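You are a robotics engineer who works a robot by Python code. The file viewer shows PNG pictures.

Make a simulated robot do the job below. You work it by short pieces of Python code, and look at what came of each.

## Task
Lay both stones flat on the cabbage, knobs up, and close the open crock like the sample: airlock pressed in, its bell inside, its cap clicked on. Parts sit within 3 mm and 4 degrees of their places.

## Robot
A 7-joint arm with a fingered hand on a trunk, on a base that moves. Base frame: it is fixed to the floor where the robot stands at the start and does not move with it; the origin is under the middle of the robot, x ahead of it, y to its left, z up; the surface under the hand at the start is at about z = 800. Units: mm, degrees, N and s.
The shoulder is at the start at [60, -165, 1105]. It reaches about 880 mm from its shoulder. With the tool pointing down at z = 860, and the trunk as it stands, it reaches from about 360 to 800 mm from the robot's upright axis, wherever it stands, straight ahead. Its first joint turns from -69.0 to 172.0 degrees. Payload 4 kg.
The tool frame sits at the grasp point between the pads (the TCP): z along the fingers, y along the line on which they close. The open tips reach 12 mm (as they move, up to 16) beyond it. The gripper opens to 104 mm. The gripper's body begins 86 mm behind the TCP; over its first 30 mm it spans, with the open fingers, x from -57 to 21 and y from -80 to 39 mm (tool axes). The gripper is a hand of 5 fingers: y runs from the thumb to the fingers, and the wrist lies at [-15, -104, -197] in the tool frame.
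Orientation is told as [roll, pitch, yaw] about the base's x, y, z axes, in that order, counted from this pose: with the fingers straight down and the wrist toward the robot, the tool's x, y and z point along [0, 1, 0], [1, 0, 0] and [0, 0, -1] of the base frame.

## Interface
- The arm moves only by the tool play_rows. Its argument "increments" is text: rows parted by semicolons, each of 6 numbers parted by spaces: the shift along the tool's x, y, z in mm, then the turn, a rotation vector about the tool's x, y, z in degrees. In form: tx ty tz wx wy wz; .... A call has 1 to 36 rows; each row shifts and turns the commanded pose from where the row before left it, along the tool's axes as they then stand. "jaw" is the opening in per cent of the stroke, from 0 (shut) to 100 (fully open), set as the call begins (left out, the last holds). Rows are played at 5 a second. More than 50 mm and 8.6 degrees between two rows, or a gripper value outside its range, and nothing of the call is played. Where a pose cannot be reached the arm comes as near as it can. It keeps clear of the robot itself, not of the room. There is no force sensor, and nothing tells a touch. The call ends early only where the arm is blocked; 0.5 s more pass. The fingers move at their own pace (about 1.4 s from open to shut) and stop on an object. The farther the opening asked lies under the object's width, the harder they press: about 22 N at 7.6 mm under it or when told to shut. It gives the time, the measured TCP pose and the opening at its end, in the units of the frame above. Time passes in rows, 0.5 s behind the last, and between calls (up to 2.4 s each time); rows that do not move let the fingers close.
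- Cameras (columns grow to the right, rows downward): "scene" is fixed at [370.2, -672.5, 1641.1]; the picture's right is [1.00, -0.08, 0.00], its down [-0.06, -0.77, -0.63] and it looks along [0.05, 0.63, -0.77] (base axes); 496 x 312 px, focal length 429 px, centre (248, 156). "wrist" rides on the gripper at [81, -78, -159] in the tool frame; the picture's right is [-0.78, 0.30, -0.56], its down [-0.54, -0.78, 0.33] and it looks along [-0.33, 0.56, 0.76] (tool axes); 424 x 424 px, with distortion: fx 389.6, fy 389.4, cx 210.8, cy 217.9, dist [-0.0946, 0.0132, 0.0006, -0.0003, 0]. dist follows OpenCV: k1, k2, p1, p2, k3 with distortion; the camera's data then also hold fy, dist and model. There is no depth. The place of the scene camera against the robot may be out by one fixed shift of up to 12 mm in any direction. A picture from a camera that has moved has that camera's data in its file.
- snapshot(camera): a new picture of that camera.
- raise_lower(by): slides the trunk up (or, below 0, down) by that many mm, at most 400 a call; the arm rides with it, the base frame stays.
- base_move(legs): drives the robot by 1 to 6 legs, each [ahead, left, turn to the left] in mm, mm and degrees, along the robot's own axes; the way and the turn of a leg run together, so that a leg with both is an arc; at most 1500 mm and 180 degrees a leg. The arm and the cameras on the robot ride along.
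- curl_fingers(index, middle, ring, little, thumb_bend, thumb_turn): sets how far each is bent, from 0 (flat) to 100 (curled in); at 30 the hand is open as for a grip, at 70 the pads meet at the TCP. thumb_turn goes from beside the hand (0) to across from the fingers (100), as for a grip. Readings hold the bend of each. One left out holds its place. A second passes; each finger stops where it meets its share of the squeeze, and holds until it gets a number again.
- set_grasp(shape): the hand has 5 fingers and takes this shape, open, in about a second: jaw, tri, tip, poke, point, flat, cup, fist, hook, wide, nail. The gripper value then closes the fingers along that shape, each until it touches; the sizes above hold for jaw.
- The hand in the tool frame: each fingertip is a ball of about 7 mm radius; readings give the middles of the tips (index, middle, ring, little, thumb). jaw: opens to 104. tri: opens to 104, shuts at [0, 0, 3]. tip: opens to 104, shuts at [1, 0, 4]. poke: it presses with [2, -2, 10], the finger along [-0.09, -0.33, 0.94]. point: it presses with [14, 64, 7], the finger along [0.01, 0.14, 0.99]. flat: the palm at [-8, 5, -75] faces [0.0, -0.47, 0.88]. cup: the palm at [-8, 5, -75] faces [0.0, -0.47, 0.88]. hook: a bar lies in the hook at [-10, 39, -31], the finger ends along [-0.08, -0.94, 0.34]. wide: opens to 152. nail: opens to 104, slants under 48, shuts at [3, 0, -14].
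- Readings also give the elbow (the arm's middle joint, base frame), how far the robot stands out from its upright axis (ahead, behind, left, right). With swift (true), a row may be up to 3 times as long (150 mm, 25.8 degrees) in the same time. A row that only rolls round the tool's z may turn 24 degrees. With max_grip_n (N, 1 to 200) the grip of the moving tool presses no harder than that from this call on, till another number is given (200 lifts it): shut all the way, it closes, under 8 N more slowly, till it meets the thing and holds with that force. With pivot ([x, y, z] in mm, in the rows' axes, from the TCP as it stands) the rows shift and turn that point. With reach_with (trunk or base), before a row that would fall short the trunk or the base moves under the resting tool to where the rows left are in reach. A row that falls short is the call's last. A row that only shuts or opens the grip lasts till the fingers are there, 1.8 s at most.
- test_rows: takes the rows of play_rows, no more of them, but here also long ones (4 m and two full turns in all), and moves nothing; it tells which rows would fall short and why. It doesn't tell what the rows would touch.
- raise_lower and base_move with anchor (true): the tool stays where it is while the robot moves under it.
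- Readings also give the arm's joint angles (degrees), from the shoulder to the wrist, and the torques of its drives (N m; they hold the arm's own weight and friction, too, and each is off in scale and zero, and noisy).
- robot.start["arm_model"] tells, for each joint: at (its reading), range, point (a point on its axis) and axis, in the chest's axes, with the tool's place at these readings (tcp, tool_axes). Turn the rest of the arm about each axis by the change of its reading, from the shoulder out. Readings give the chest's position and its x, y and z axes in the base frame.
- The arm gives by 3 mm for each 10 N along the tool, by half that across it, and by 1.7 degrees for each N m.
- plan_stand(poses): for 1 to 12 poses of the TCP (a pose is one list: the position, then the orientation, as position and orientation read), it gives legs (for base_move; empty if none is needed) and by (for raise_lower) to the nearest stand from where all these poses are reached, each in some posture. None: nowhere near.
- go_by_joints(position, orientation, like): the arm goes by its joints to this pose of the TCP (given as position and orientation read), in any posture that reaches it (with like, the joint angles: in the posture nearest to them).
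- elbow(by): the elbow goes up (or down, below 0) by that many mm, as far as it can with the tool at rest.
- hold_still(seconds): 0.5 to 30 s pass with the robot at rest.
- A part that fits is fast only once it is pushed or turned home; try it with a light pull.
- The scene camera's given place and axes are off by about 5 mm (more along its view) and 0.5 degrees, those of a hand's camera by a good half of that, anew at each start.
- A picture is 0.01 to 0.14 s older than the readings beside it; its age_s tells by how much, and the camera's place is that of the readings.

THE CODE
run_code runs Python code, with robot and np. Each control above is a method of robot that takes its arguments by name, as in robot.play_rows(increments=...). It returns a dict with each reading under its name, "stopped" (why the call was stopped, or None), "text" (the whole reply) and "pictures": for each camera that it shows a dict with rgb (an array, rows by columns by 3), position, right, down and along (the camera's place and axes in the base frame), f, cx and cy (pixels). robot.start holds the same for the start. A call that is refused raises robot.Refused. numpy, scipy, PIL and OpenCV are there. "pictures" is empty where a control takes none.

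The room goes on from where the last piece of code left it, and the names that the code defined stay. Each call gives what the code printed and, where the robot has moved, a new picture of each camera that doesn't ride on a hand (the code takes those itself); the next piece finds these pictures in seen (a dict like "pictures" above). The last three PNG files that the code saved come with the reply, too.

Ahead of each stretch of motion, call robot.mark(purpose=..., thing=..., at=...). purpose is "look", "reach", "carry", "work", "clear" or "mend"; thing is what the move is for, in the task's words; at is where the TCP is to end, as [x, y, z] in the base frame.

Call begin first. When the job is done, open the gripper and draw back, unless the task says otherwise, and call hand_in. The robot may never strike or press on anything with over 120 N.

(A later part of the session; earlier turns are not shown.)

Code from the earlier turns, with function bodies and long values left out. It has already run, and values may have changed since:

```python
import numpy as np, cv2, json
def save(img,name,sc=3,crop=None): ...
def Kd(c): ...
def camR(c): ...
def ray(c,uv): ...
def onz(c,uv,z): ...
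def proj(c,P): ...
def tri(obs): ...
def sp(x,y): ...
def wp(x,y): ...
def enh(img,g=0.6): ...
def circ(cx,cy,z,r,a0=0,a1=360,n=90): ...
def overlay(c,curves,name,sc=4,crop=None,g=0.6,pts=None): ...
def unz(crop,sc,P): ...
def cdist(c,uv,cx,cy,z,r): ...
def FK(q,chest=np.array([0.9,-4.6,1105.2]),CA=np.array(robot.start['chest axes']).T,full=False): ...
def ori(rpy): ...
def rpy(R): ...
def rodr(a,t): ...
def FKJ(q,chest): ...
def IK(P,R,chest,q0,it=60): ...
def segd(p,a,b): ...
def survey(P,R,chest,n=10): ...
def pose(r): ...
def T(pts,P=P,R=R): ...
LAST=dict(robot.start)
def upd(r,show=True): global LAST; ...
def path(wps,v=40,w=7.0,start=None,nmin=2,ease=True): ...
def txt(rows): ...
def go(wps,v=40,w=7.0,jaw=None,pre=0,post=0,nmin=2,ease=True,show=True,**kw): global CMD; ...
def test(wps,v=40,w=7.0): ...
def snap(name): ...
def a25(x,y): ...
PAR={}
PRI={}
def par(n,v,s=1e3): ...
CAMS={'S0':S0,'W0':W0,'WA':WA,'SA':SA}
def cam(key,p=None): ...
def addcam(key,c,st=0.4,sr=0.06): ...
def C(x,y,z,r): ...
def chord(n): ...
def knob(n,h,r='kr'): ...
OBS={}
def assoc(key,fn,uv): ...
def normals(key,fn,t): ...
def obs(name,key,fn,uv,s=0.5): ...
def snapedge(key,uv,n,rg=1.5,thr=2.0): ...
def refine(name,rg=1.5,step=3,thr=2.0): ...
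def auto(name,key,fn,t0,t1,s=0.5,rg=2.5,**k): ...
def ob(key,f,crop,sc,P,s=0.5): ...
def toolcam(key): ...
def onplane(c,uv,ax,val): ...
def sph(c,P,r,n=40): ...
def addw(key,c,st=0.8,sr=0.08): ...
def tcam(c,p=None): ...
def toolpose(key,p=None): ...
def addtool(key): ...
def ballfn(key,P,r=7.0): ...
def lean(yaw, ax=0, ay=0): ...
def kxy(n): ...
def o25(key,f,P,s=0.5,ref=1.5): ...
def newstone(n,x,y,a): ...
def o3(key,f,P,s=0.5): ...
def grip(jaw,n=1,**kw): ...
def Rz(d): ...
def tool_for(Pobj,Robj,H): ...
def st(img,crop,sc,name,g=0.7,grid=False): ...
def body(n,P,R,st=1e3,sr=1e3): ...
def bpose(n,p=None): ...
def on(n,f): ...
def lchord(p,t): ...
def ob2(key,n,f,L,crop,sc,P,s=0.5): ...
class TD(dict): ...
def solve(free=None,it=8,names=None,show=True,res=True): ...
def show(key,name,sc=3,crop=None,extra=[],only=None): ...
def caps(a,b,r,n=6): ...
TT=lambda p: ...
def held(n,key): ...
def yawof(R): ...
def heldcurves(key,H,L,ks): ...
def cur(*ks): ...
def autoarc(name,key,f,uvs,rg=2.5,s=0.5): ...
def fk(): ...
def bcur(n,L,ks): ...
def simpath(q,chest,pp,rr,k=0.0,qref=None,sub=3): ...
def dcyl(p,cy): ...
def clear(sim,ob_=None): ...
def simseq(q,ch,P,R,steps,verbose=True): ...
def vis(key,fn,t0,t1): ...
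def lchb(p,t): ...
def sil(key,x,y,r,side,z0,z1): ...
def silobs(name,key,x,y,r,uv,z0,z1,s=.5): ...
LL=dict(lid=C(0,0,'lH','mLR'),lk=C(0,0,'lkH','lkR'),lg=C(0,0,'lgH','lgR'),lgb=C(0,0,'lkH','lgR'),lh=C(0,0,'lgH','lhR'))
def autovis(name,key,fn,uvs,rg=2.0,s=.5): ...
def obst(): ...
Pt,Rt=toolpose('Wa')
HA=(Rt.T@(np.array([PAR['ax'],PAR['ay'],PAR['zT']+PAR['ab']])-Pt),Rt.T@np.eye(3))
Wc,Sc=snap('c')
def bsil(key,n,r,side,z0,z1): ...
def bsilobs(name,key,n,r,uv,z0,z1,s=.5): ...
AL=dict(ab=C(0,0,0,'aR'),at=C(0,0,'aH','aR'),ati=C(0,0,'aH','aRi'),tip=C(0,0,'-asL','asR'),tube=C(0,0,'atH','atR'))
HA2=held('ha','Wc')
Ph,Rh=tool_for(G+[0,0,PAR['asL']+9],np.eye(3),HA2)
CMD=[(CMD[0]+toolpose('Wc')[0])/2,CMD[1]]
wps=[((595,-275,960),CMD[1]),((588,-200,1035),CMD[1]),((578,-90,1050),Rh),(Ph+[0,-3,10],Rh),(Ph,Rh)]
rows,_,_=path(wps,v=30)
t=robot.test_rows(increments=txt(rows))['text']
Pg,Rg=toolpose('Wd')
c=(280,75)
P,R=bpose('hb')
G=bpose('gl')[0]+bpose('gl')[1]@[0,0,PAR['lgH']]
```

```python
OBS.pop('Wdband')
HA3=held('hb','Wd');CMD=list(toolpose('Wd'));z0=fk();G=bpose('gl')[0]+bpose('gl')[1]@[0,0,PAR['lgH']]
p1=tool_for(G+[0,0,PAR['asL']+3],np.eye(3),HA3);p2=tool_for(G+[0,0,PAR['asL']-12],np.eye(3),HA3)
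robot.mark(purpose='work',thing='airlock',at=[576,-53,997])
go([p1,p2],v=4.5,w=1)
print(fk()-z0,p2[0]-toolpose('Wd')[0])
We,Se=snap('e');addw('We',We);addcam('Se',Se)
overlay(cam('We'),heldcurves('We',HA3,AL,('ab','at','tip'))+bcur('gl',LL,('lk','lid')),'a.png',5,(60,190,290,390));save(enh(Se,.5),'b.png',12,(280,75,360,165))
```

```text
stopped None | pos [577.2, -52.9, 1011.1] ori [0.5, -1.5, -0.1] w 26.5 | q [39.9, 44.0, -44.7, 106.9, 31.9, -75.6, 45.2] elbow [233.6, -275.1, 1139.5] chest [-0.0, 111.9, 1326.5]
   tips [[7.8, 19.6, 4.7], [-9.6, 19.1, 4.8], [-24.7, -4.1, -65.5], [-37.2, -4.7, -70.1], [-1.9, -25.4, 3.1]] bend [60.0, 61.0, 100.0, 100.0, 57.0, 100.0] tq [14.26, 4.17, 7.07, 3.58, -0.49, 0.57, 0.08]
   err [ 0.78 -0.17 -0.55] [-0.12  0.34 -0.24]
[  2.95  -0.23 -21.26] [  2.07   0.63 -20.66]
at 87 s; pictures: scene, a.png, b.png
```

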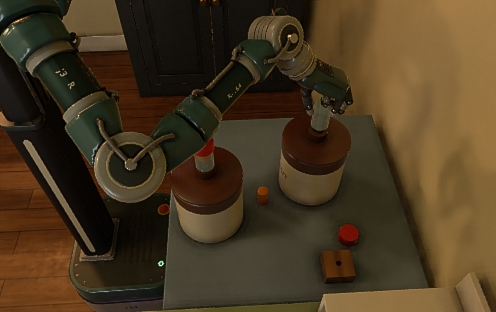

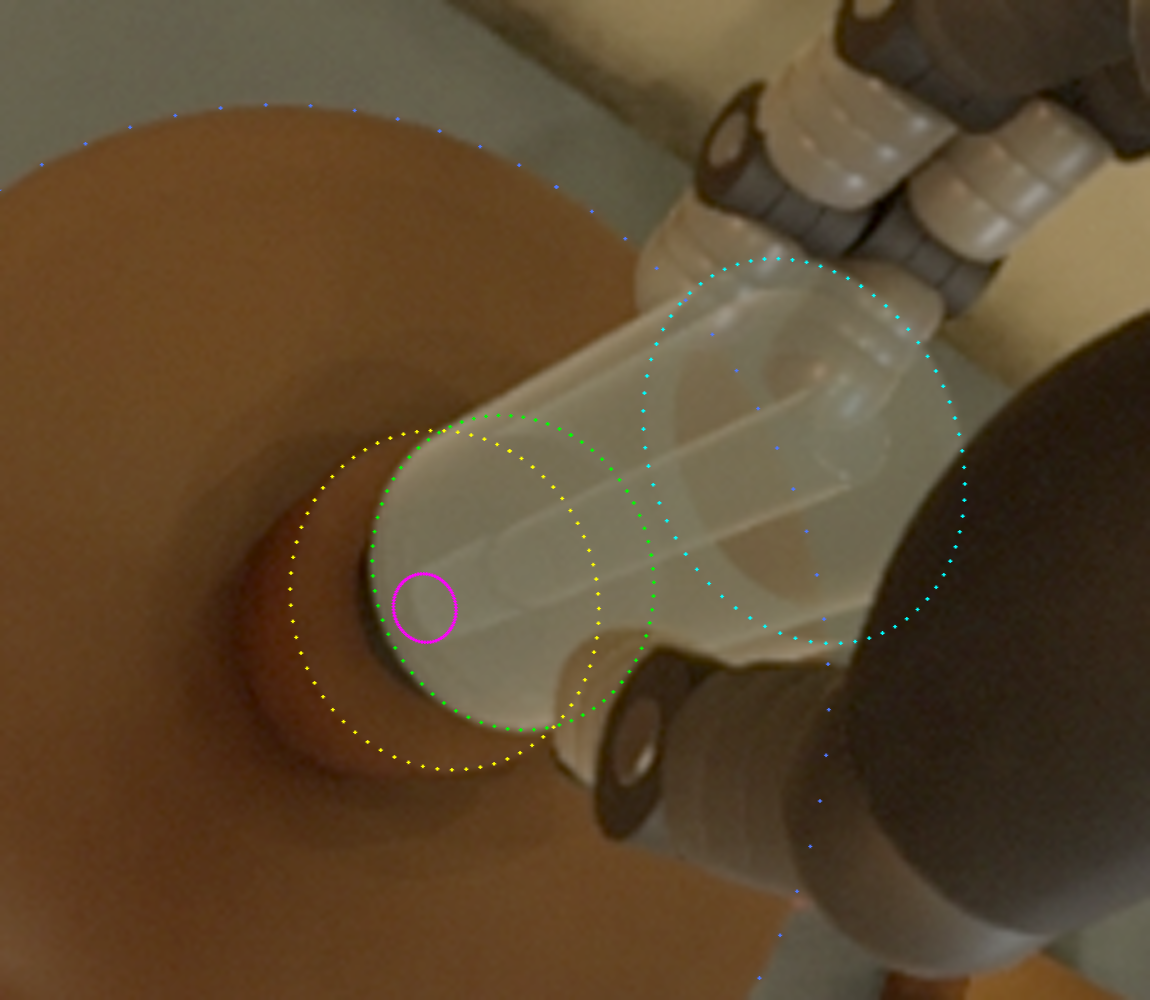

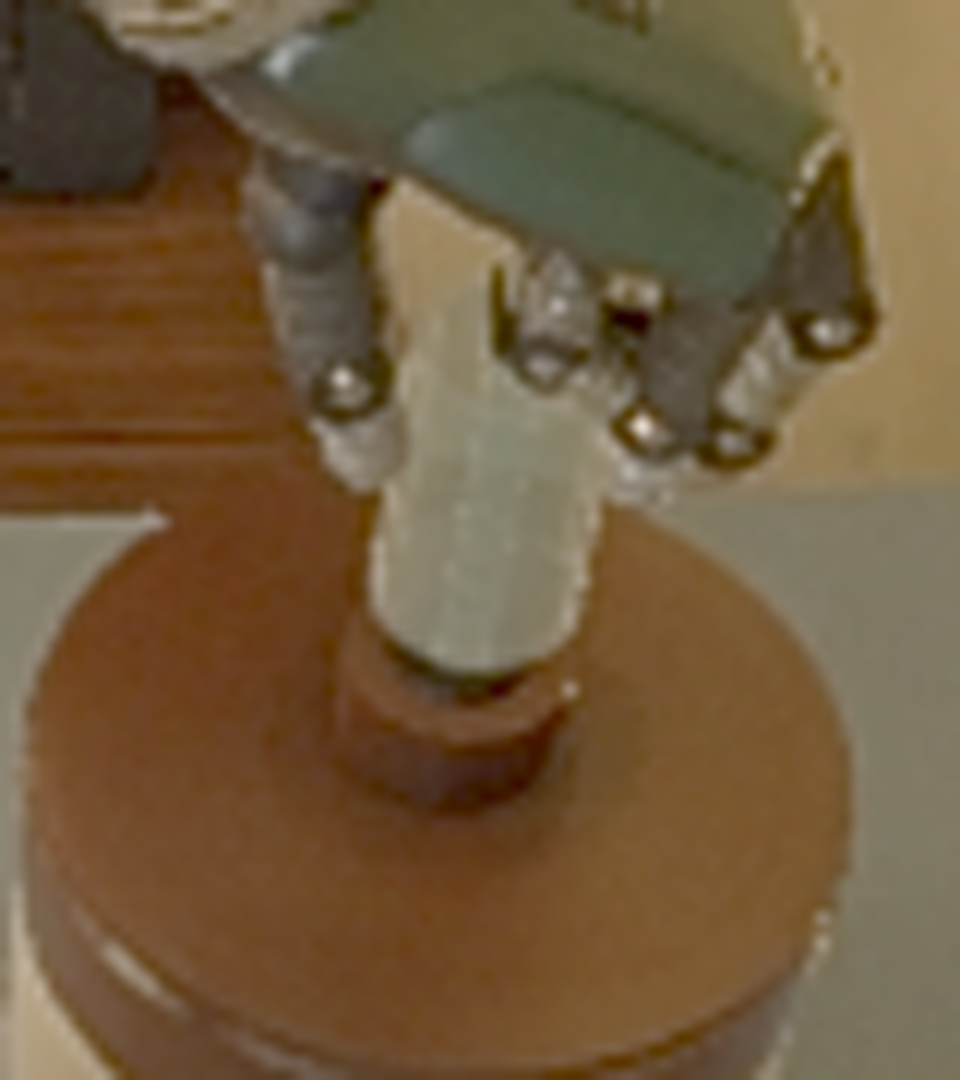

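```python
z1=fk();tq0=np.array(LAST['joint torques'])
def force(tq0):
    q=np.array(LAST['joint angles']);P,Rt,pts,J=FKJ(q,np.array(LAST['chest position']));Jm=J[:3]/1000
    w=np.array([1,1,1,1,4,4,4.]);return np.linalg.lstsq(Jm.T*w[:,None],-(np.array(LAST['joint torques'])-tq0)*w,rcond=None)[0]
go([(CMD[0]+[-0.4,0,-18.5],CMD[1])],v=4,post=1)
print('moved',fk()-z1,'force',force(tq0))
Wf,Sf=snap('f');addw('Wf',Wf);addcam('Sf',Sf)
body('ga',G+[0,0,0.7],np.eye(3),sr=4);PRI['garz']=(0,.01)
overlay(cam('Wf'),heldcurves('Wf',HA3,AL,('ab','at'))+bcur('gl',LL,('lk','lid')),'a.png',5,(60,190,290,390));overlay(cam('Sf'),bcur('ga',AL,('ab',)),'b.png',12,(280,75,360,165),g=.5)
```

```text
stopped None | pos [578.2, -52.2, 996.8] ori [0.8, -1.9, -0.1] w 26.3 | q [38.6, 43.6, -45.0, 105.7, 30.5, -73.6, 45.3] elbow [226.8, -272.7, 1135.9] chest [-1.8, 111.1, 1326.6]
   tips [[8.6, 19.6, 4.0], [-9.2, 17.6, 2.9], [-24.7, -4.1, -65.5], [-37.2, -4.7, -70.1], [-1.9, -25.4, 3.1]] bend [61.0, 62.0, 100.0, 100.0, 57.0, 100.0] tq [10.84, 2.54, 3.76, 0.96, -0.19, 0.1, -0.01]
   err [2.18 0.53 3.65] [ 0.18 -0.06 -0.23]
moved [  0.49  -1.21 -12.97] force [-2.99 -0.95  9.75]
at 89 s; pictures: scene, a.png, b.png
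```

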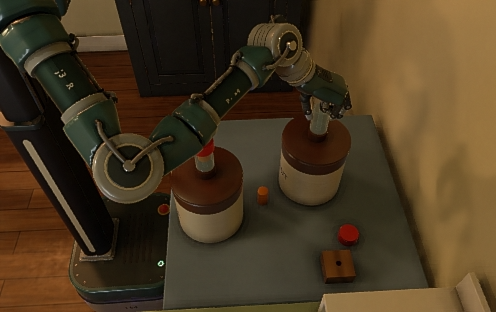

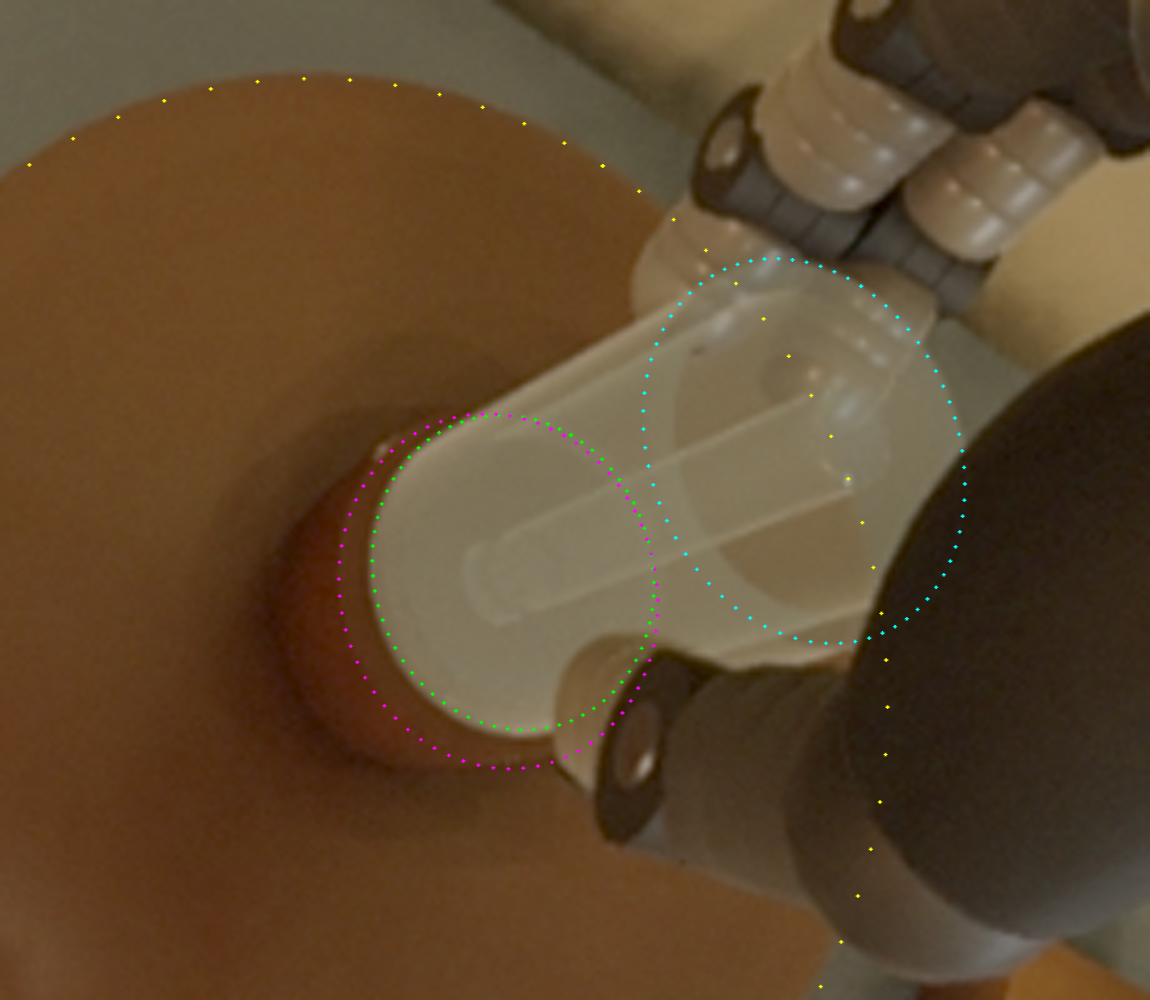

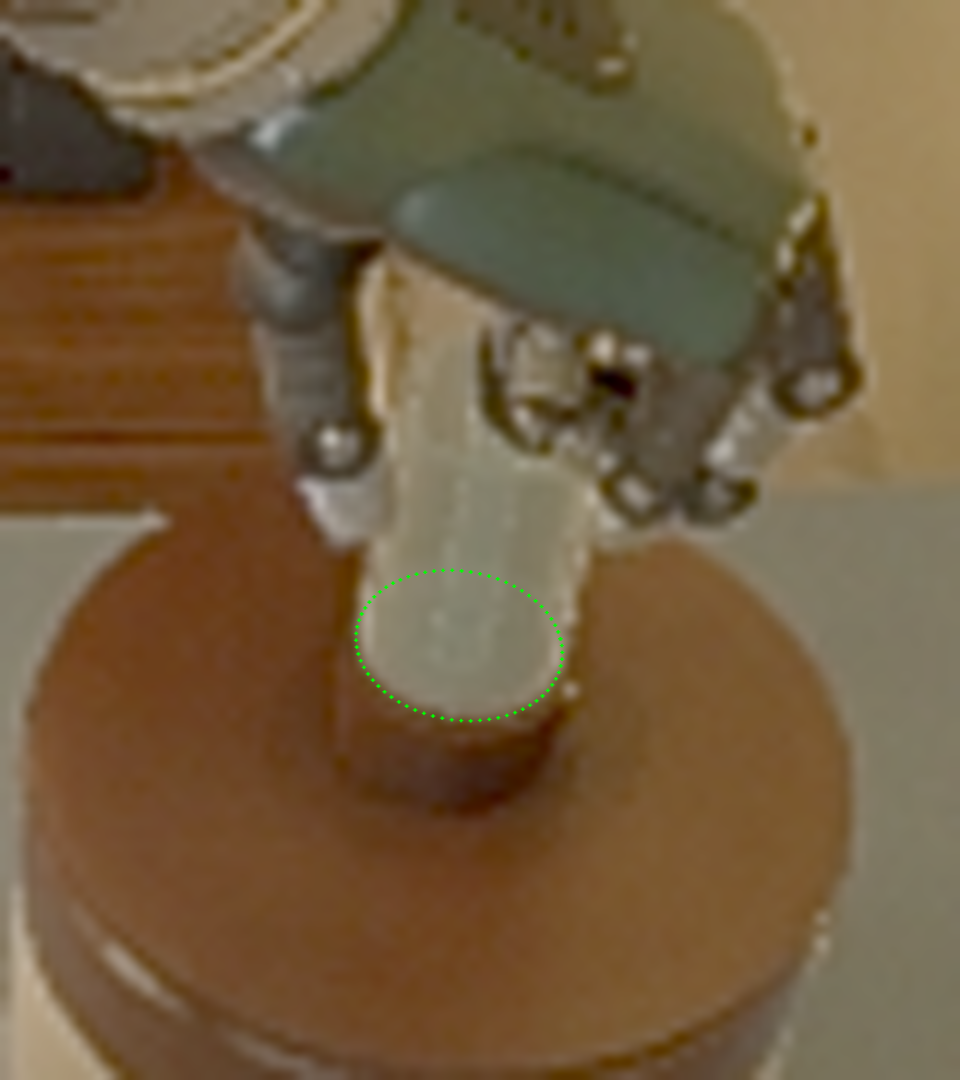

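```python
z2=fk()
go([(CMD[0]+[0,0,-5.5],CMD[1])],v=3,nmin=2,ease=False,post=1)
print('moved',fk()-z2,'force',force(tq0))
Wg,Sg=snap('g');addw('Wg',Wg);addcam('Sg',Sg)
def fit_air(key,n,skey=None,H=None):
    Pg,Rg=toolpose(key)
    if n+'x' not in PAR: body(n,Pg+Rg@H[0],Rg@H[1],sr=4);PRI[n+'rz']=(0,.01)
    c=(60,190)
    ob2(key,n,'ab',AL,c,5,[(415,447),(382,497),(372,560),(392,637),(447,702),(522,734)])
    ob2(key,n,'ati',AL,c,5,[(684,352),(674,420),(691,497),(730,565),(785,605)])
    bsilobs(key+'s1',key,n,'aR',unz(c,5,[(442,432),(540,378),(625,332)]),-10,70)
    solve(free=[n+k for k in('x','y','rx','ry')],names=[key+n+'ab',key+n+'ati',key+'s1'],show=False)
    for k in(key+n+'ab',key+n+'ati',key+'s1'): refine(k,2.0,step=2)
def fit_lid(key,n='gl'):
    c=(60,190)
    autovis(key+n+'lid',key,on(n,LL['lid']),unz(c,5,[(10,170),(150,100),(320,72),(480,100),(620,175)]),3)
    autovis(key+n+'lid3',key,on(n,LL['lid']),unz(c,5,[(840,985),(800,1060),(740,1140)]),3)
    autovis(key+n+'lid4',key,on(n,LL['lid']),np.array([[30,262],[19,300],[22,345],[45,395]]),2,1.5)
for key,n in(('Wf','hf'),('Wg','hg')):
    fit_air(key,n,H=HA3);fit_lid(key)
    sk='S'+key[1];ob2(sk,n,'ab',AL,(280,75),12,[(358,640),(385,690),(430,716),(480,720),(530,703),(560,665)],.5)
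solve(it=5,show=False)
for k in('Sfhfab','Sghgab'):refine(k,1.0,step=2)
solve(it=6,res=('Wf','Wg','Sf','Sg'),show=('hf','hg','gl','mab','mkH','lgH','lkH'))
G=bpose('gl')[0]+bpose('gl')[1]@[0,0,PAR['lgH']]
for n in('hf','hg'): P,R=bpose(n);print(n,P-G,np.degrees(np.arccos(R[2,2])),'above table',P[2]-PAR['zT'],'sample',PAR['mab'])
show('Wg','a.png',4,(0,180,290,424));show('Sg','b.png',12,(280,75,360,165))
```

```text
stopped None | pos [578.4, -53.3, 996.0] ori [0.8, -2.0, -0.1] w 26.4 | q [38.4, 43.5, -45.0, 105.6, 30.2, -73.2, 45.3] elbow [223.3, -273.8, 1132.2] chest [-2.7, 112.6, 1326.2]
   tips [[7.9, 18.6, 4.3], [-9.2, 17.6, 2.9], [-24.7, -4.1, -65.5], [-37.2, -4.7, -70.1], [-1.9, -25.4, 3.1]] bend [61.0, 62.0, 100.0, 100.0, 58.0, 100.0] tq [6.96, 2.9, 1.03, -0.69, 0.29, -0.26, -0.06]
   err [ 2.38 -0.57  8.35] [ 0.18 -0.16 -0.23]
moved [ 0.06  2.17 -1.14] force [-4.23 -1.56 17.63]
1 lkH=36.07(0.40)  lgH=38.70(0.40)  mab=192.66(0.49)  mkH=189.22(0.66)  glx=575.82(0.30)  gly=-52.94(0.31)  glz=914.18(0.77)  glrx=-0.18(0.11)  glry=-0.06(0.09)  glrz=-0.00(0.01)  hfx=575.89(0.36)  hfy=-52.97(0.33)  hfz=954.49(0.81)  hfrx=0.04(0.17)  hfry=0.13(0.17)  hfrz=0.00(0.01)  hgx=575.82(0.36)  hgy=-52.90(0.33)  hgz=954.46(0.81)  hgrx=-0.02(0.17)  hgry=0.40(0.18)  hgrz=0.00(0.01)
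Wfhfab:0.08  Wfhfati:0.41  Wfs1:0.05  Wfgllid:0.22  Wfgllid3:0.12  Wfgllid4:0.63  Sfhfab:0.11  Wghgab:0.10  Wghgati:0.58  Wgs1:0.05  Wggllid:0.14  Wggllid3:0.13  Wggllid4:1.18  Sghgab:0.12
hf [ 0.11 -0.15  1.61] 0.1521838252991687 above table 192.9099962367187 sample 192.65601016859958
hg [ 0.05 -0.08  1.59] 0.18785279087977652 above table 192.88312758203392 sample 192.65601016859958
at 90 s; pictures: scene, a.png, b.png
```

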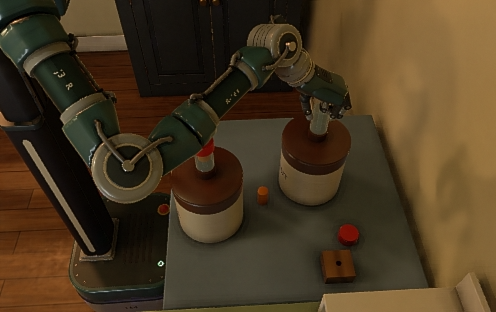

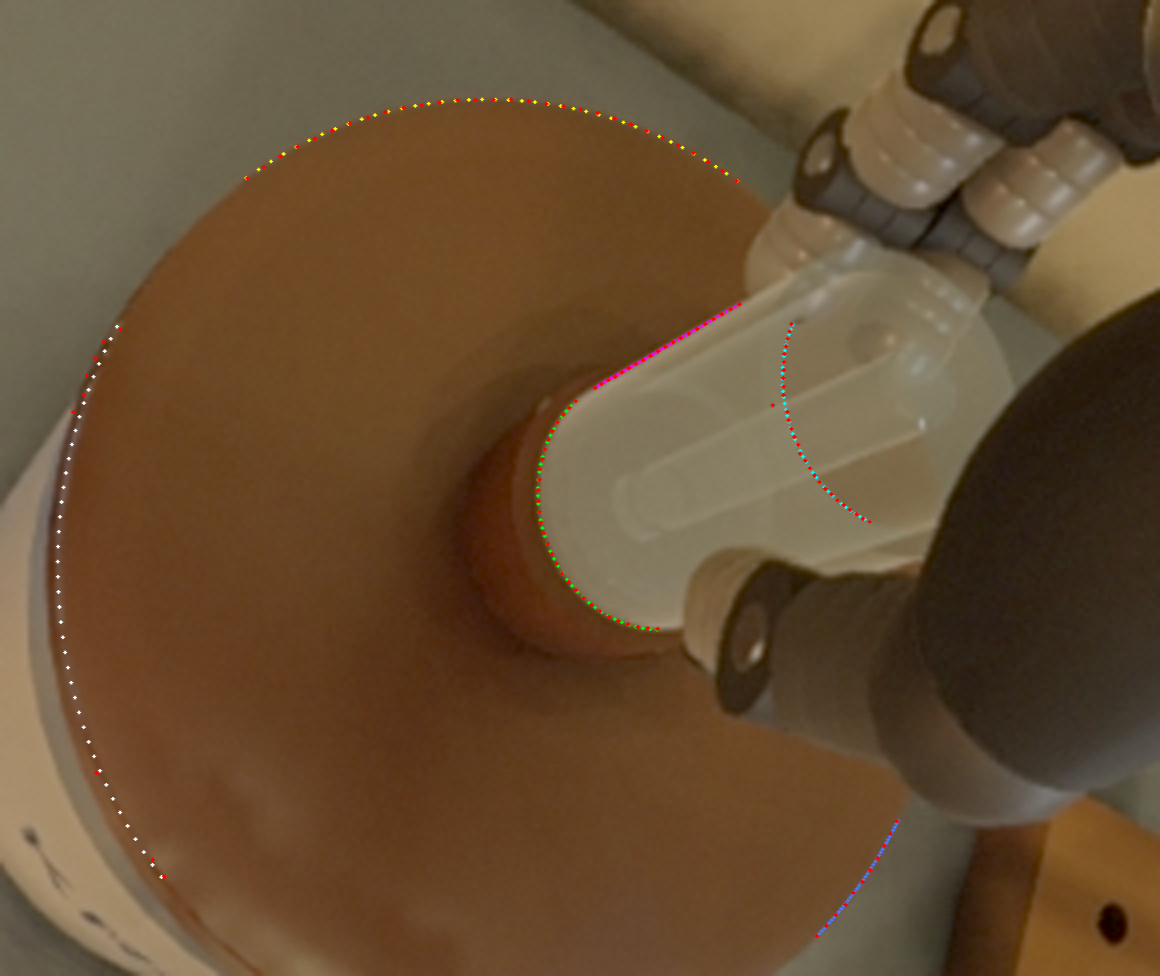

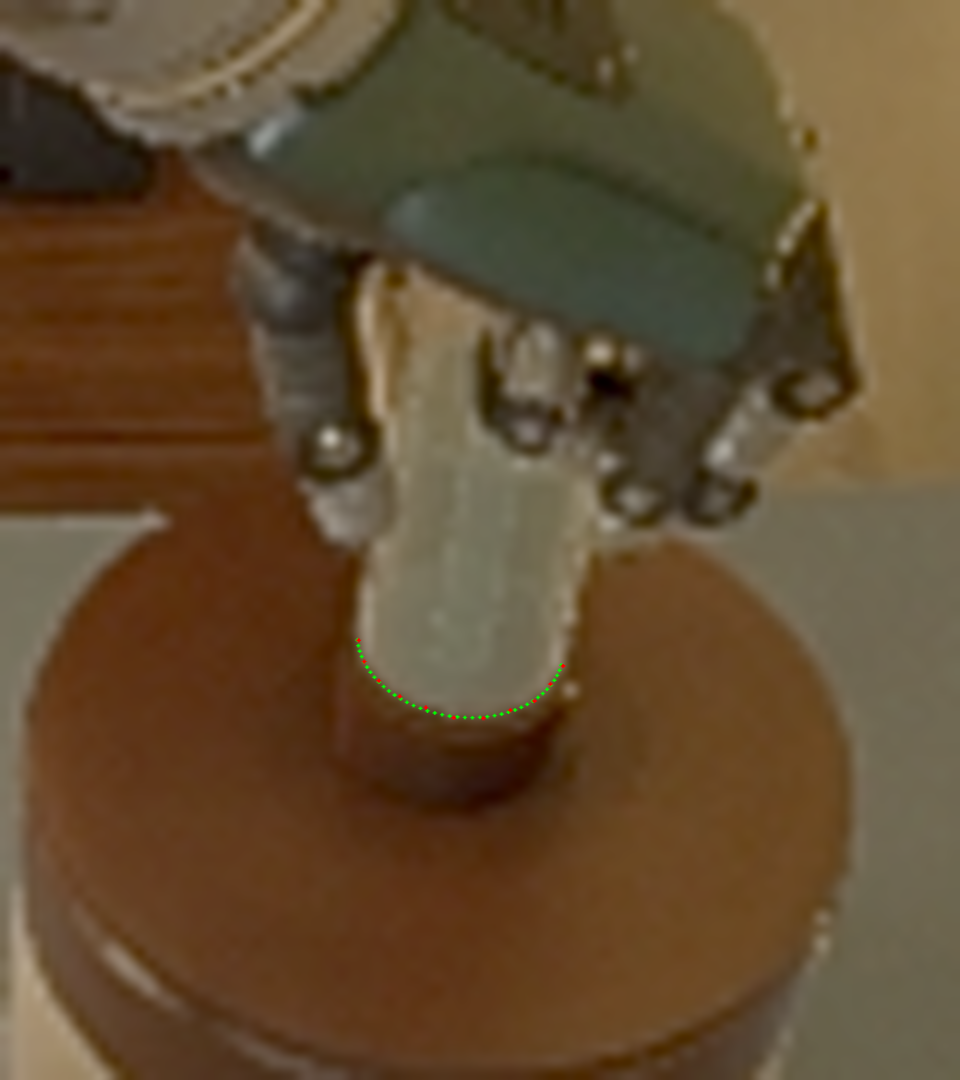

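```python
zseat=toolpose('Wf')[0][2];print(zseat,CMD[0])
z3=fk()
go([(np.r_[CMD[0][:2],zseat+4.5],CMD[1])],v=5,post=1)
print('moved',fk()-z3,'force',force(tq0))
Wh,Sh=snap('h');addw('Wh',Wh);addcam('Sh',Sh)
body('gl2',*bpose('gl'),sr=3);PRI['gl2rz']=(0,.01)
fit_air('Wh','hh',H=held('hg','Wg'))
a=np.hstack([enh(Wg)[190:390,0:290],enh(Wh)[190:390,0:290]]);save(a,'a.png',3)
b=np.hstack([enh(Sg,.5)[100:190,275:360],enh(Sh,.5)[100:190,275:360]]);save(b,'b.png',9)
d=np.abs(Wg['rgb'].astype(float)-Wh['rgb']).sum(2);save(np.repeat((d*4).clip(0,255)[150:,:330,None],3,2).astype(np.uint8),'c.png',3)
```

```text
997.8495234162185 [576.02 -52.73 987.65]
stopped None | pos [577.6, -52.6, 999.9] ori [0.6, -1.5, 0.0] w 25.2 | q [38.8, 43.6, -44.8, 106.4, 30.8, -74.6, 45.3] elbow [228.6, -273.7, 1136.1] chest [1.7, 110.4, 1327.0]
   tips [[9.3, 19.1, 3.7], [-9.2, 19.6, 3.1], [-24.7, -4.1, -65.5], [-37.2, -4.7, -70.1], [-1.9, -25.4, 3.1]] bend [61.0, 61.0, 100.0, 100.0, 58.0, 100.0] tq [16.2, 3.4, 7.93, 4.67, -0.89, 0.87, 0.1]
   err [ 1.58  0.13 -2.45] [-0.02  0.34 -0.14]
moved [ 0.37 -1.06  4.37] force [-0.65 -0.16 -3.18]
at 91 s; pictures: scene, a.png, b.png, c.png
```

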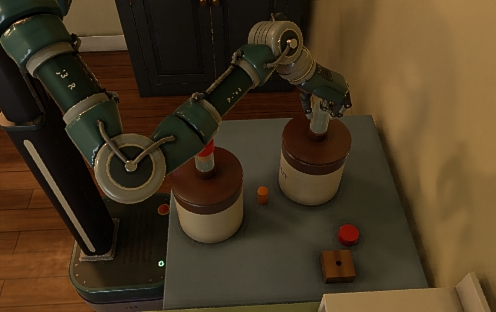

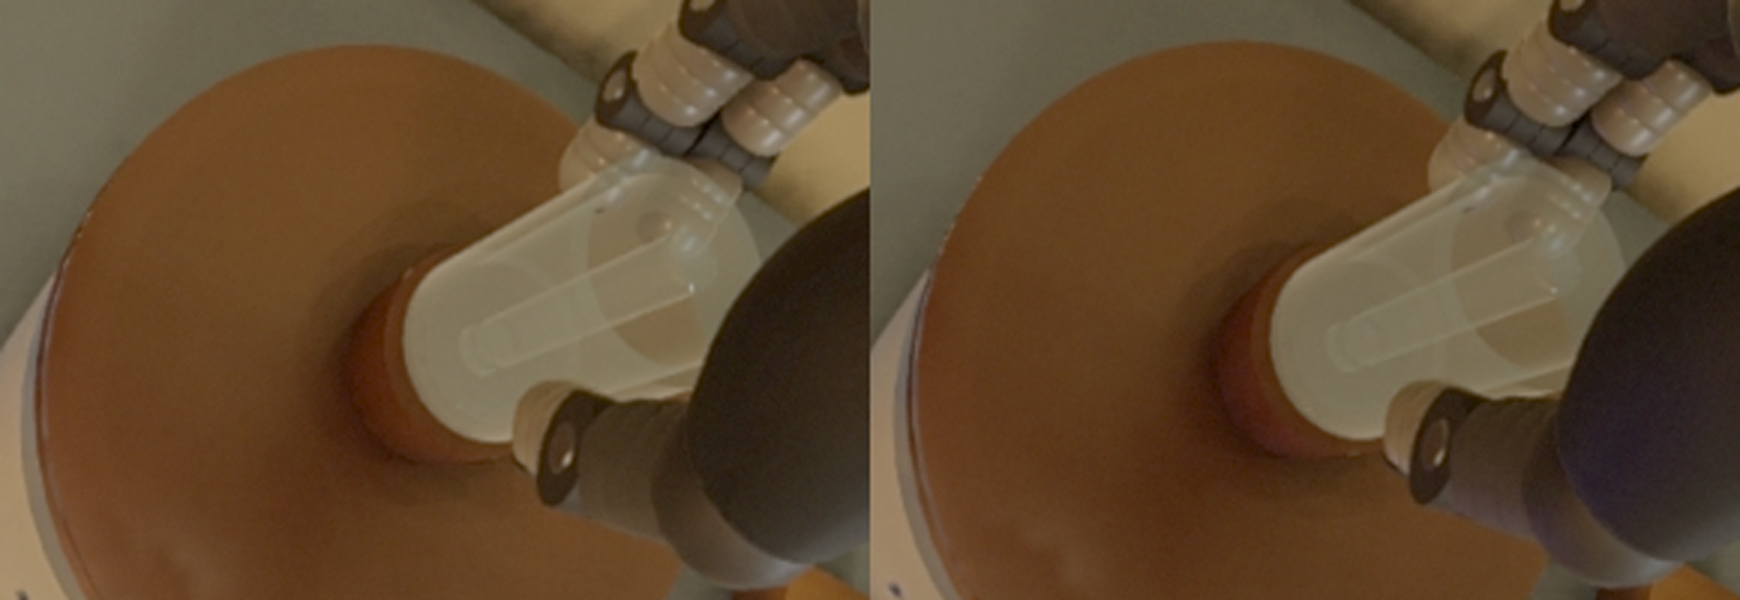

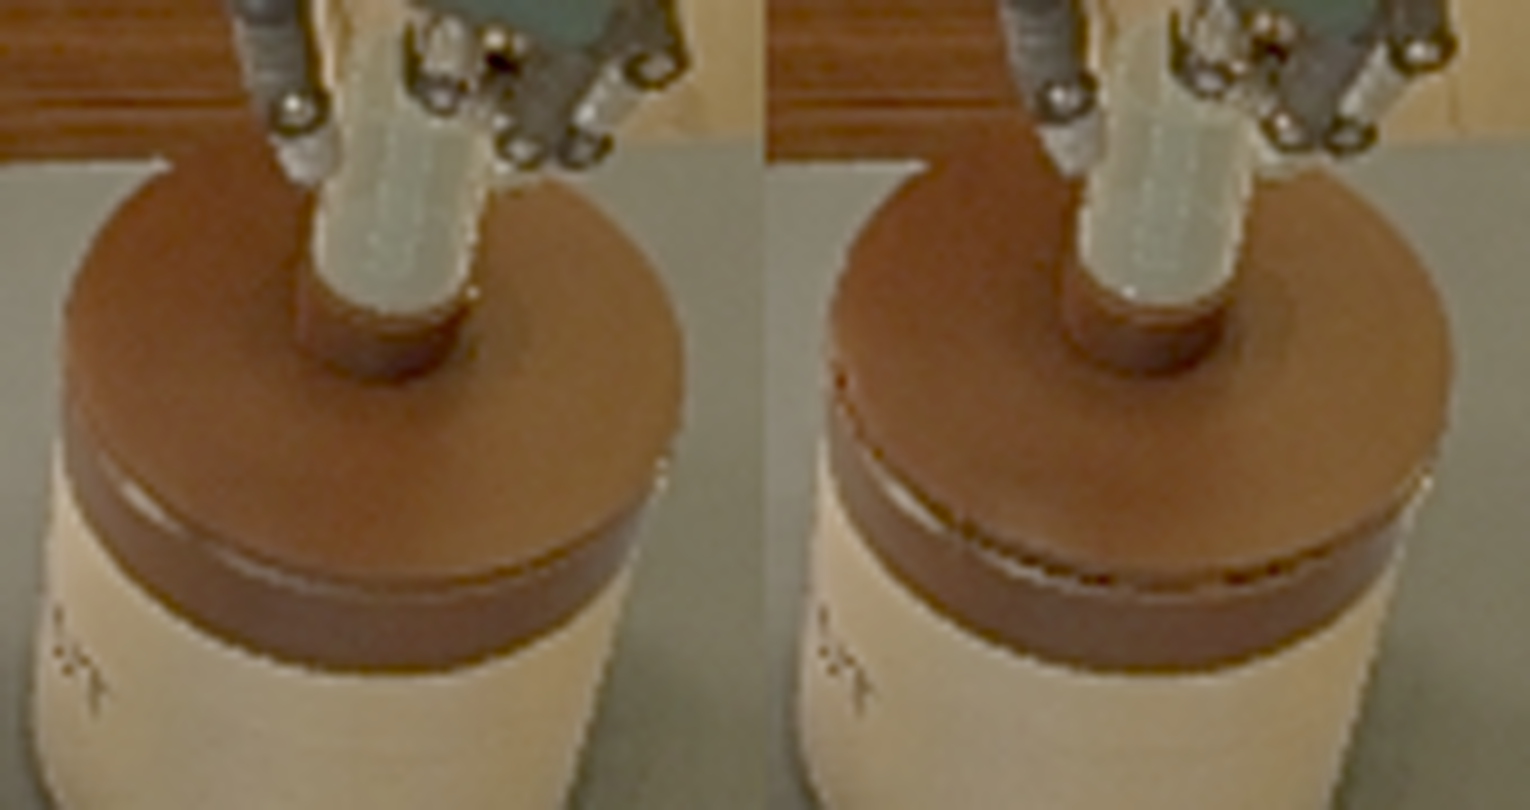

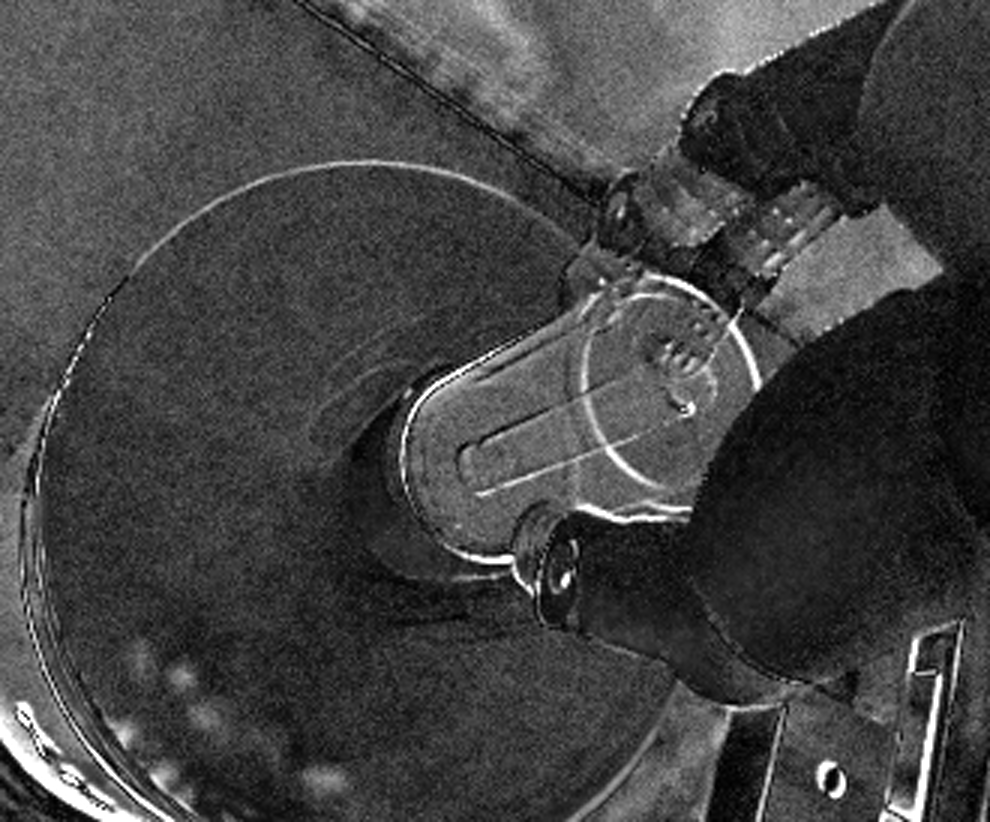

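```python
go([(np.r_[CMD[0][:2]+[-0.2,0],zseat-2.5],CMD[1])],v=3,nmin=3,ease=False,post=1)
robot.mark(purpose='clear',thing='airlock',at=[570,-60,1055])
Rk=CMD[1];P_=CMD[0].copy()
go([(P_+[0,0,1.5],Rk)],jaw=52,nmin=2,ease=False,post=1,show=False)
go([(P_+[0,0,34],Rk),(P_+[-3,-3,58],Rk)],v=20)
Wi,Si=snap('i');addw('Wi',Wi);addcam('Si',Si)
overlay(cam('Wi'),bcur('hg',AL,('ab','at'))+bcur('gl',LL,('lid',)),'a.png',4,(0,170,300,424));save(enh(Si,.5),'b.png',8,(265,75,385,205))
HB=[([-46,22-52*t,-72-33*t],12) for t in np.linspace(0,1,6)]+[([10,22-52*t,-74-33*t],14) for t in np.linspace(0,1,6)]+[([-18,25,-80],14),([-18,-5,-100],15),([-46,20,-66],11),([-44,19,-52],10),([-43,18,-40],9.5),([-39,2,-42],8),([-28,22,-28],9.5),([5,-35,-85],19),([0,-38,-45],11),([0,-30,-16],9),([9,35,-29],9),([-9,44,-30],9),([9,27,-8],8),([-9,29,-9],8),([-30,-42,-118],26),([-3,-42,-118],26),([-15,-56,-134],36),([-15,-71,-153],40),([-15,-104,-197],62),([84,-83,-167],21),([60,-80,-168],12),([40,-76,-162],12)]
HBP=np.array([h[0] for h in HB],float);HBR=np.array([h[1] for h in HB],float)
def obst():
    zT=PAR['zT'];return {'crock':(PAR['cx'],PAR['cy'],76.5,zT+164),'collar':(PAR['cx'],PAR['cy'],21,zT+257),'sample':(PAR['mx'],PAR['my'],76.5,zT+164),'scap':(PAR['mx'],PAR['my'],22,zT+267),'shelf':(680,-545,150,890),'shelfc':(560,-420,30,890)}
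BELL=np.array([PAR['bx'],PAR['by'],0]);res=[]
for y in range(85,135,5):
  for ax in(-6,-3,0):
    for ay in(-4,-6,-8,-10):
        R=lean(y,ax,ay);P=BELL+[0,0,802.5];X=HBP@R.T+P;d={m:(dcyl(X,cy)-HBR) for m,cy in obst().items()}
        res.append((round(min(v.min() for v in d.values()),1),y,ax,ay,round(d['crock'].min(),1),int(d['crock'].argmin()),round(d['sample'].min(),1),int(d['sample'].argmin())))
res.sort(reverse=True)
for r in res[:8]: print(r)
for ay in(-4,-6,-8): print([r for r in res if r[3]==ay][0])
print(len(HB))
```

```text
stopped None | pos [575.9, -52.7, 998.1] ori [0.8, -1.7, 0.0] w 25.7 | q [38.5, 43.5, -44.9, 105.9, 30.5, -73.9, 45.2] elbow [224.9, -272.9, 1136.0] chest [0.1, 110.9, 1325.6]
   tips [[9.0, 17.9, 3.8], [-9.2, 19.6, 3.1], [-24.7, -4.1, -65.5], [-37.2, -4.7, -70.1], [-1.9, -25.4, 3.1]] bend [61.0, 62.0, 100.0, 100.0, 58.0, 100.0] tq [13.36, 2.04, 4.84, 1.79, -0.36, 0.45, -0.03]
   err [0.08 0.03 2.75] [ 0.18  0.14 -0.13]
stopped None | pos [573.8, -54.9, 1052.8] ori [0.7, -1.7, 0.0] w 54.1 | q [42.9, 44.7, -42.2, 110.0, 35.4, -81.0, 44.4] elbow [240.4, -279.9, 1149.5] chest [-0.8, 111.8, 1327.7]
   tips [[8.8, 33.8, 3.9], [-8.8, 33.8, 4.4], [-24.3, -8.3, -55.9], [-36.1, -8.3, -61.7], [0.7, -34.9, 2.4]] bend [49.0, 49.0, 95.0, 96.0, 49.0, 100.0] tq [13.38, 3.24, 6.23, 2.44, -0.54, 0.48, 0.01]
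   err [ 0.98  0.83 -0.55] [ 0.08  0.14 -0.14]
(np.float64(12.0), 115, -6, -10, np.float64(12.1), 1, np.float64(12.0), 6)
(np.float64(11.7), 115, -3, -10, np.float64(12.5), 1, np.float64(11.7), 6)
(np.float64(11.4), 115, 0, -10, np.float64(13.0), 2, np.float64(11.4), 7)
(np.float64(11.1), 120, -6, -10, np.float64(12.2), 2, np.float64(11.1), 6)
(np.float64(11.1), 110, 0, -10, np.float64(11.1), 16, np.float64(11.9), 8)
(np.float64(10.9), 110, -3, -10, np.float64(10.9), 16, np.float64(12.4), 7)
(np.float64(10.8), 110, -6, -10, np.float64(10.8), 16, np.float64(12.7), 7)
(np.float64(10.4), 125, -6, -10, np.float64(11.3), 3, np.float64(10.4), 6)
(np.float64(3.6), 115, 0, -4, np.float64(3.6), 2, np.float64(19.2), 6)
(np.float64(6.7), 115, 0, -6, np.float64(6.7), 2, np.float64(16.7), 6)
(np.float64(9.9), 120, 0, -8, np.float64(9.9), 3, np.float64(12.4), 6)
34
at 96 s; pictures: scene, a.png, b.png
```

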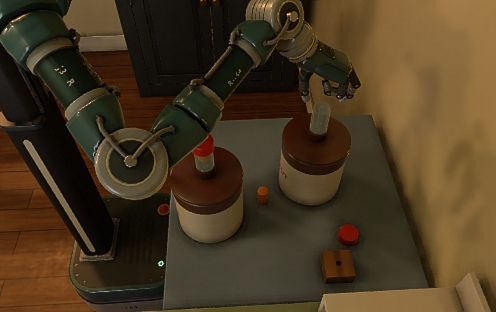

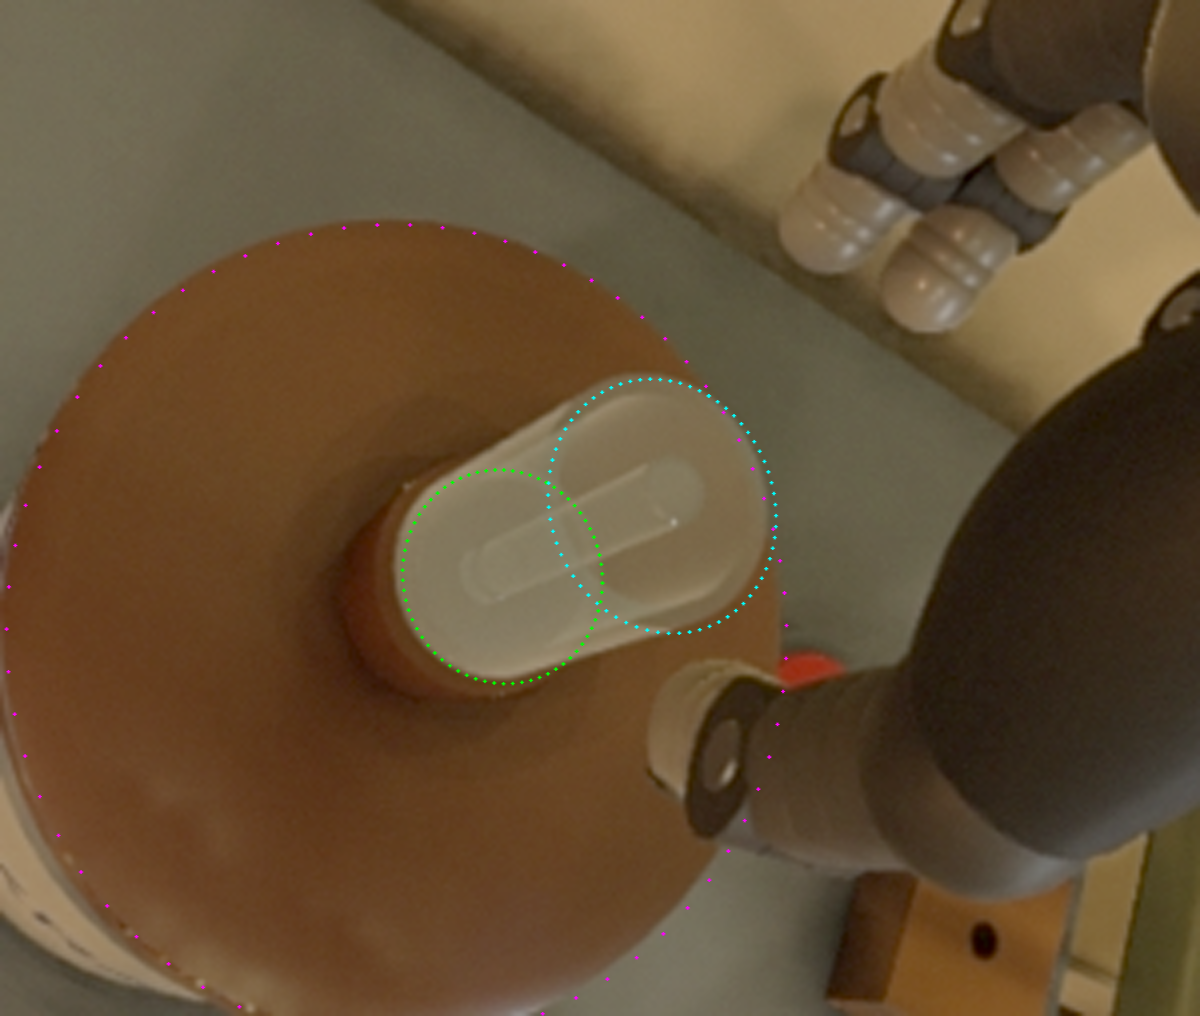

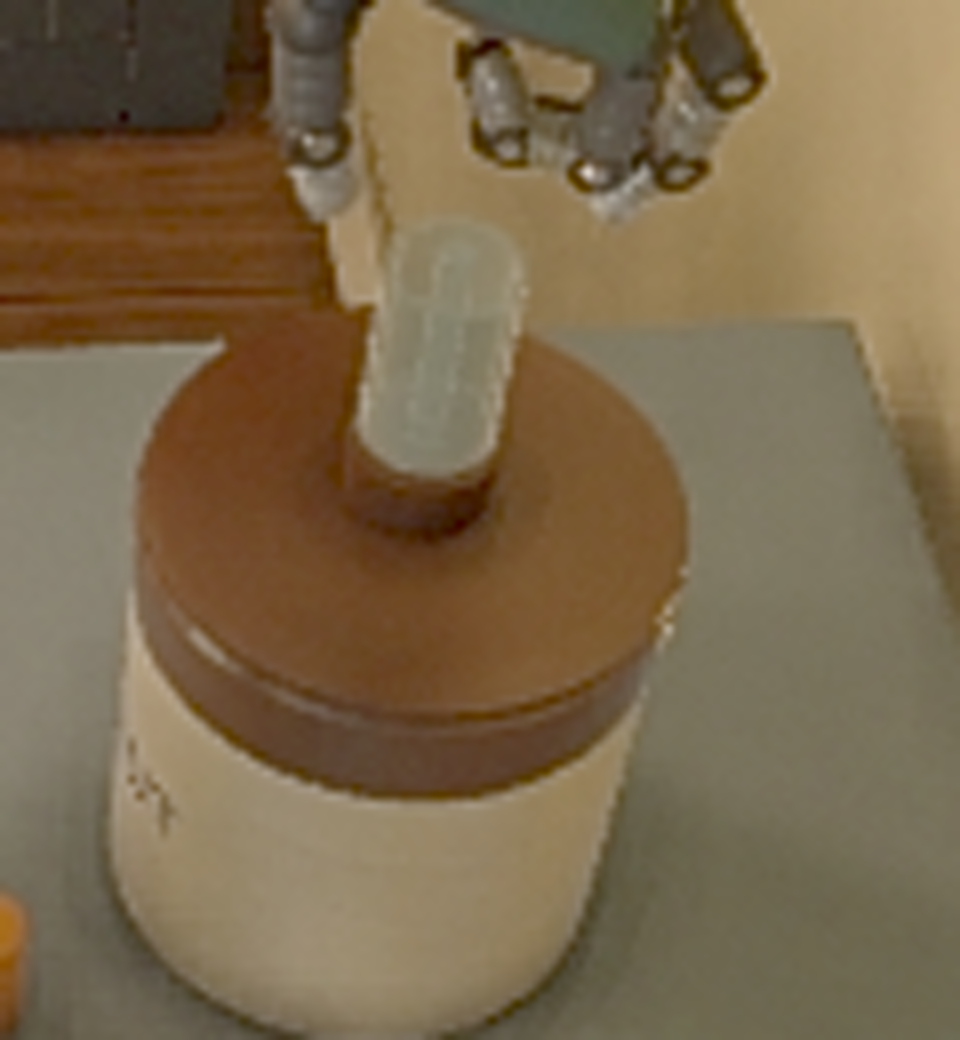

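```python
c=(0,170)
body('ga',*bpose('hg'),sr=3);PRI['garz']=(0,.01)
ob2('Wi','ga','ab',AL,c,4,[(425,490),(400,530),(396,580),(420,640),(470,675),(525,678)])
ob2('Wi','ga','at',AL,c,4,[(590,388),(645,373),(710,395),(755,450),(770,520),(755,580),(715,617),(675,628)])
ob2('Wi','ga','ati',AL,c,4,[(575,440),(562,490),(580,560),(620,598)],.8)
bsilobs('Wis1','Wi','ga','aR',unz(c,4,[(440,477),(500,440),(560,405)]),-10,70);bsilobs('Wis2','Wi','ga','aR',unz(c,4,[(545,672),(600,652),(660,633)]),-10,70)
ob2('Wi','gl2','lid',LL,c,4,[(80,385),(180,280),(300,228),(420,220),(550,255),(650,325),(695,378)]);obs('Wigl2lid3','Wi',on('gl2',LL['lid']),unz(c,4,[(710,860),(640,945),(550,1003)]))
ob('Wi','band',c,4,[(5,800),(45,880),(110,945),(190,995)],1)
c=(265,75)
ob2('Si','ga','ab',AL,c,8,[(358,425),(375,458),(410,476),(445,477),(475,466),(497,440)]);ob2('Si','ga','at',AL,c,8,[(392,250),(415,222),(455,213),(495,224),(520,255),(525,290)],.7)
ob2('Si','gl2','lid',LL,c,8,[(215,352),(168,405),(140,480)]);obs('Sigl2lid2','Si',on('gl2',LL['lid']),unz(c,8,[(560,350),(630,410),(678,480),(688,540)]))
obs('Sigl2lid3','Si',on('gl2',LL['lid']),unz(c,8,[(180,605),(270,680),(370,712),(470,716),(570,687),(650,630)]),1)
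for k in [k for k in OBS if k.startswith('Wh')]: OBS.pop(k)
solve(it=4,show=False)
for k in('Wigaab','Wigaat','Wis1','Wis2','Wigl2lid','Wigl2lid3','Sigaab','Sigl2lid','Sigl2lid2'):refine(k,1.0,step=2)
solve(it=6,res=('Wi','Si'),show=('ga','gl','cx','cy','b'))
RB=lean(116,-3,-8.5);BELL=np.array([PAR['bx'],PAR['by'],0]);zb=PAR['zT']+PAR['bH']
PGB=BELL+[0,0,zb-7]-RB@np.array([0.2,0.0,3.7]);print(PGB)
wps=[((520,-88,1052),lean(52,-2,-3)),((462,-106,1010),lean(104,-3,-7.5)),(PGB+[0,0,140],RB),(PGB+[0,0,52],RB)]
simseq(LAST['joint angles'],LAST['chest position'],CMD[0],CMD[1],[('go',wps),('go',[(PGB,RB)])])
rows,_,_=path(wps,v=28,w=7.5)
t=robot.test_rows(increments=txt(rows))['text'];print(len(rows),t)
```

```text
2 cx=575.36(0.24)  cy=-53.07(0.24)  bx=453.73(0.43)  by=-104.12(0.60)  bR=12.36(0.20)  bH=43.86(0.77)  glx=575.84(0.30)  gly=-52.88(0.30)  glz=914.17(0.77)  glrx=-0.18(0.11)  glry=-0.06(0.09)  glrz=-0.00(0.01)  gax=576.10(0.39)  gay=-52.09(0.58)  gaz=954.12(0.92)  garx=0.08(0.19)  gary=-0.17(0.20)  garz=-0.00(0.01)  gl2x=575.98(0.42)  gl2y=-52.24(0.61)  gl2z=913.52(0.94)  gl2rx=0.57(0.46)  gl2ry=-0.39(0.53)  gl2rz=0.00(0.01)
Wigaab:0.07  Wigaat:0.14  Wigaati:0.77  Wis1:0.08  Wis2:0.10  Wigl2lid:0.11  Wigl2lid3:0.20  Wiband:0.85  Sigaab:0.13  Sigaat:0.50  Sigl2lid:0.15  Sigl2lid2:0.19  Sigl2lid3:0.27
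[ 453.5  -104.44  802.15]
   go ([(11, 'hand', 'crock', 19), (15, 'hand', 'sample', 20), (38, 'hand', 'collar', 5)], 'jm 32', 'q', array([  31.,   48.,  -46.,   78.,   98.,  -78., -109.]), 'elb', array([ 193., -292., 1131.]))
   go ([(9, 'hand', 'crock', 3), (15, 'hand', 'sample', 0), (41, 'fore', 'scap', 3)], 'jm 37', 'q', array([  30.,   43.,  -48.,   69.,   97.,  -76., -116.]), 'elb', array([ 199., -271., 1111.]))
22 every row is in reach
fingertips at the last pose, as now bent (base frame): [[433.0, -79.0, 850.0], [448.0, -70.0, 853.0], [474.0, -107.0, 913.0], [484.0, -103.0, 920.0], [471.0, -136.0, 849.0]]
at 96 s; pictures: scene
```

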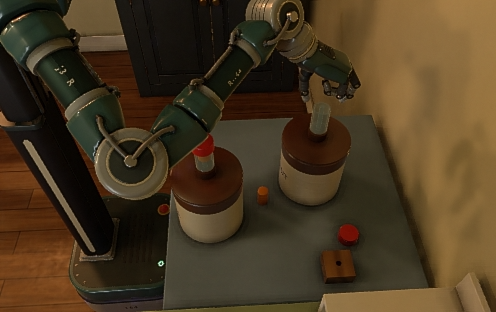

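```python
robot.mark(purpose='reach',thing='bell',at=PGB.round().tolist())
CMD=[(CMD[0]+toolpose('Wi')[0])/2,CMD[1]]
go(wps,v=22,w=7.5,jaw=42)
Wj,Sj=snap('j');addw('Wj',Wj);addcam('Sj',Sj)
overlay(cam('Wj'),cur('bt','bb','mfoot','foot','mband'),'a.png',3);save(enh(Sj,.5),'b.png',5,(150,90,400,290))
```

```text
stopped None | pos [454.6, -104.9, 855.5] ori [-8.3, -2.8, 116.0] w 43.6 | q [31.4, 48.4, -46.8, 78.0, 98.2, -78.0, -108.8] elbow [191.5, -295.6, 1133.7] chest [1.3, 110.7, 1326.1]
   tips [[9.7, 29.5, 4.1], [-9.2, 29.3, 4.2], [-24.3, -8.3, -55.9], [-36.1, -8.3, -61.7], [-0.2, -30.6, 2.9]] bend [53.0, 53.0, 95.0, 96.0, 53.0, 100.0] tq [11.32, 6.25, 5.36, 3.16, 0.64, -0.05, 0.07]
   err [ 1.1  -0.46  1.35] [-0.26  0.1  -0.21]
at 101 s; pictures: scene, a.png, b.png
```

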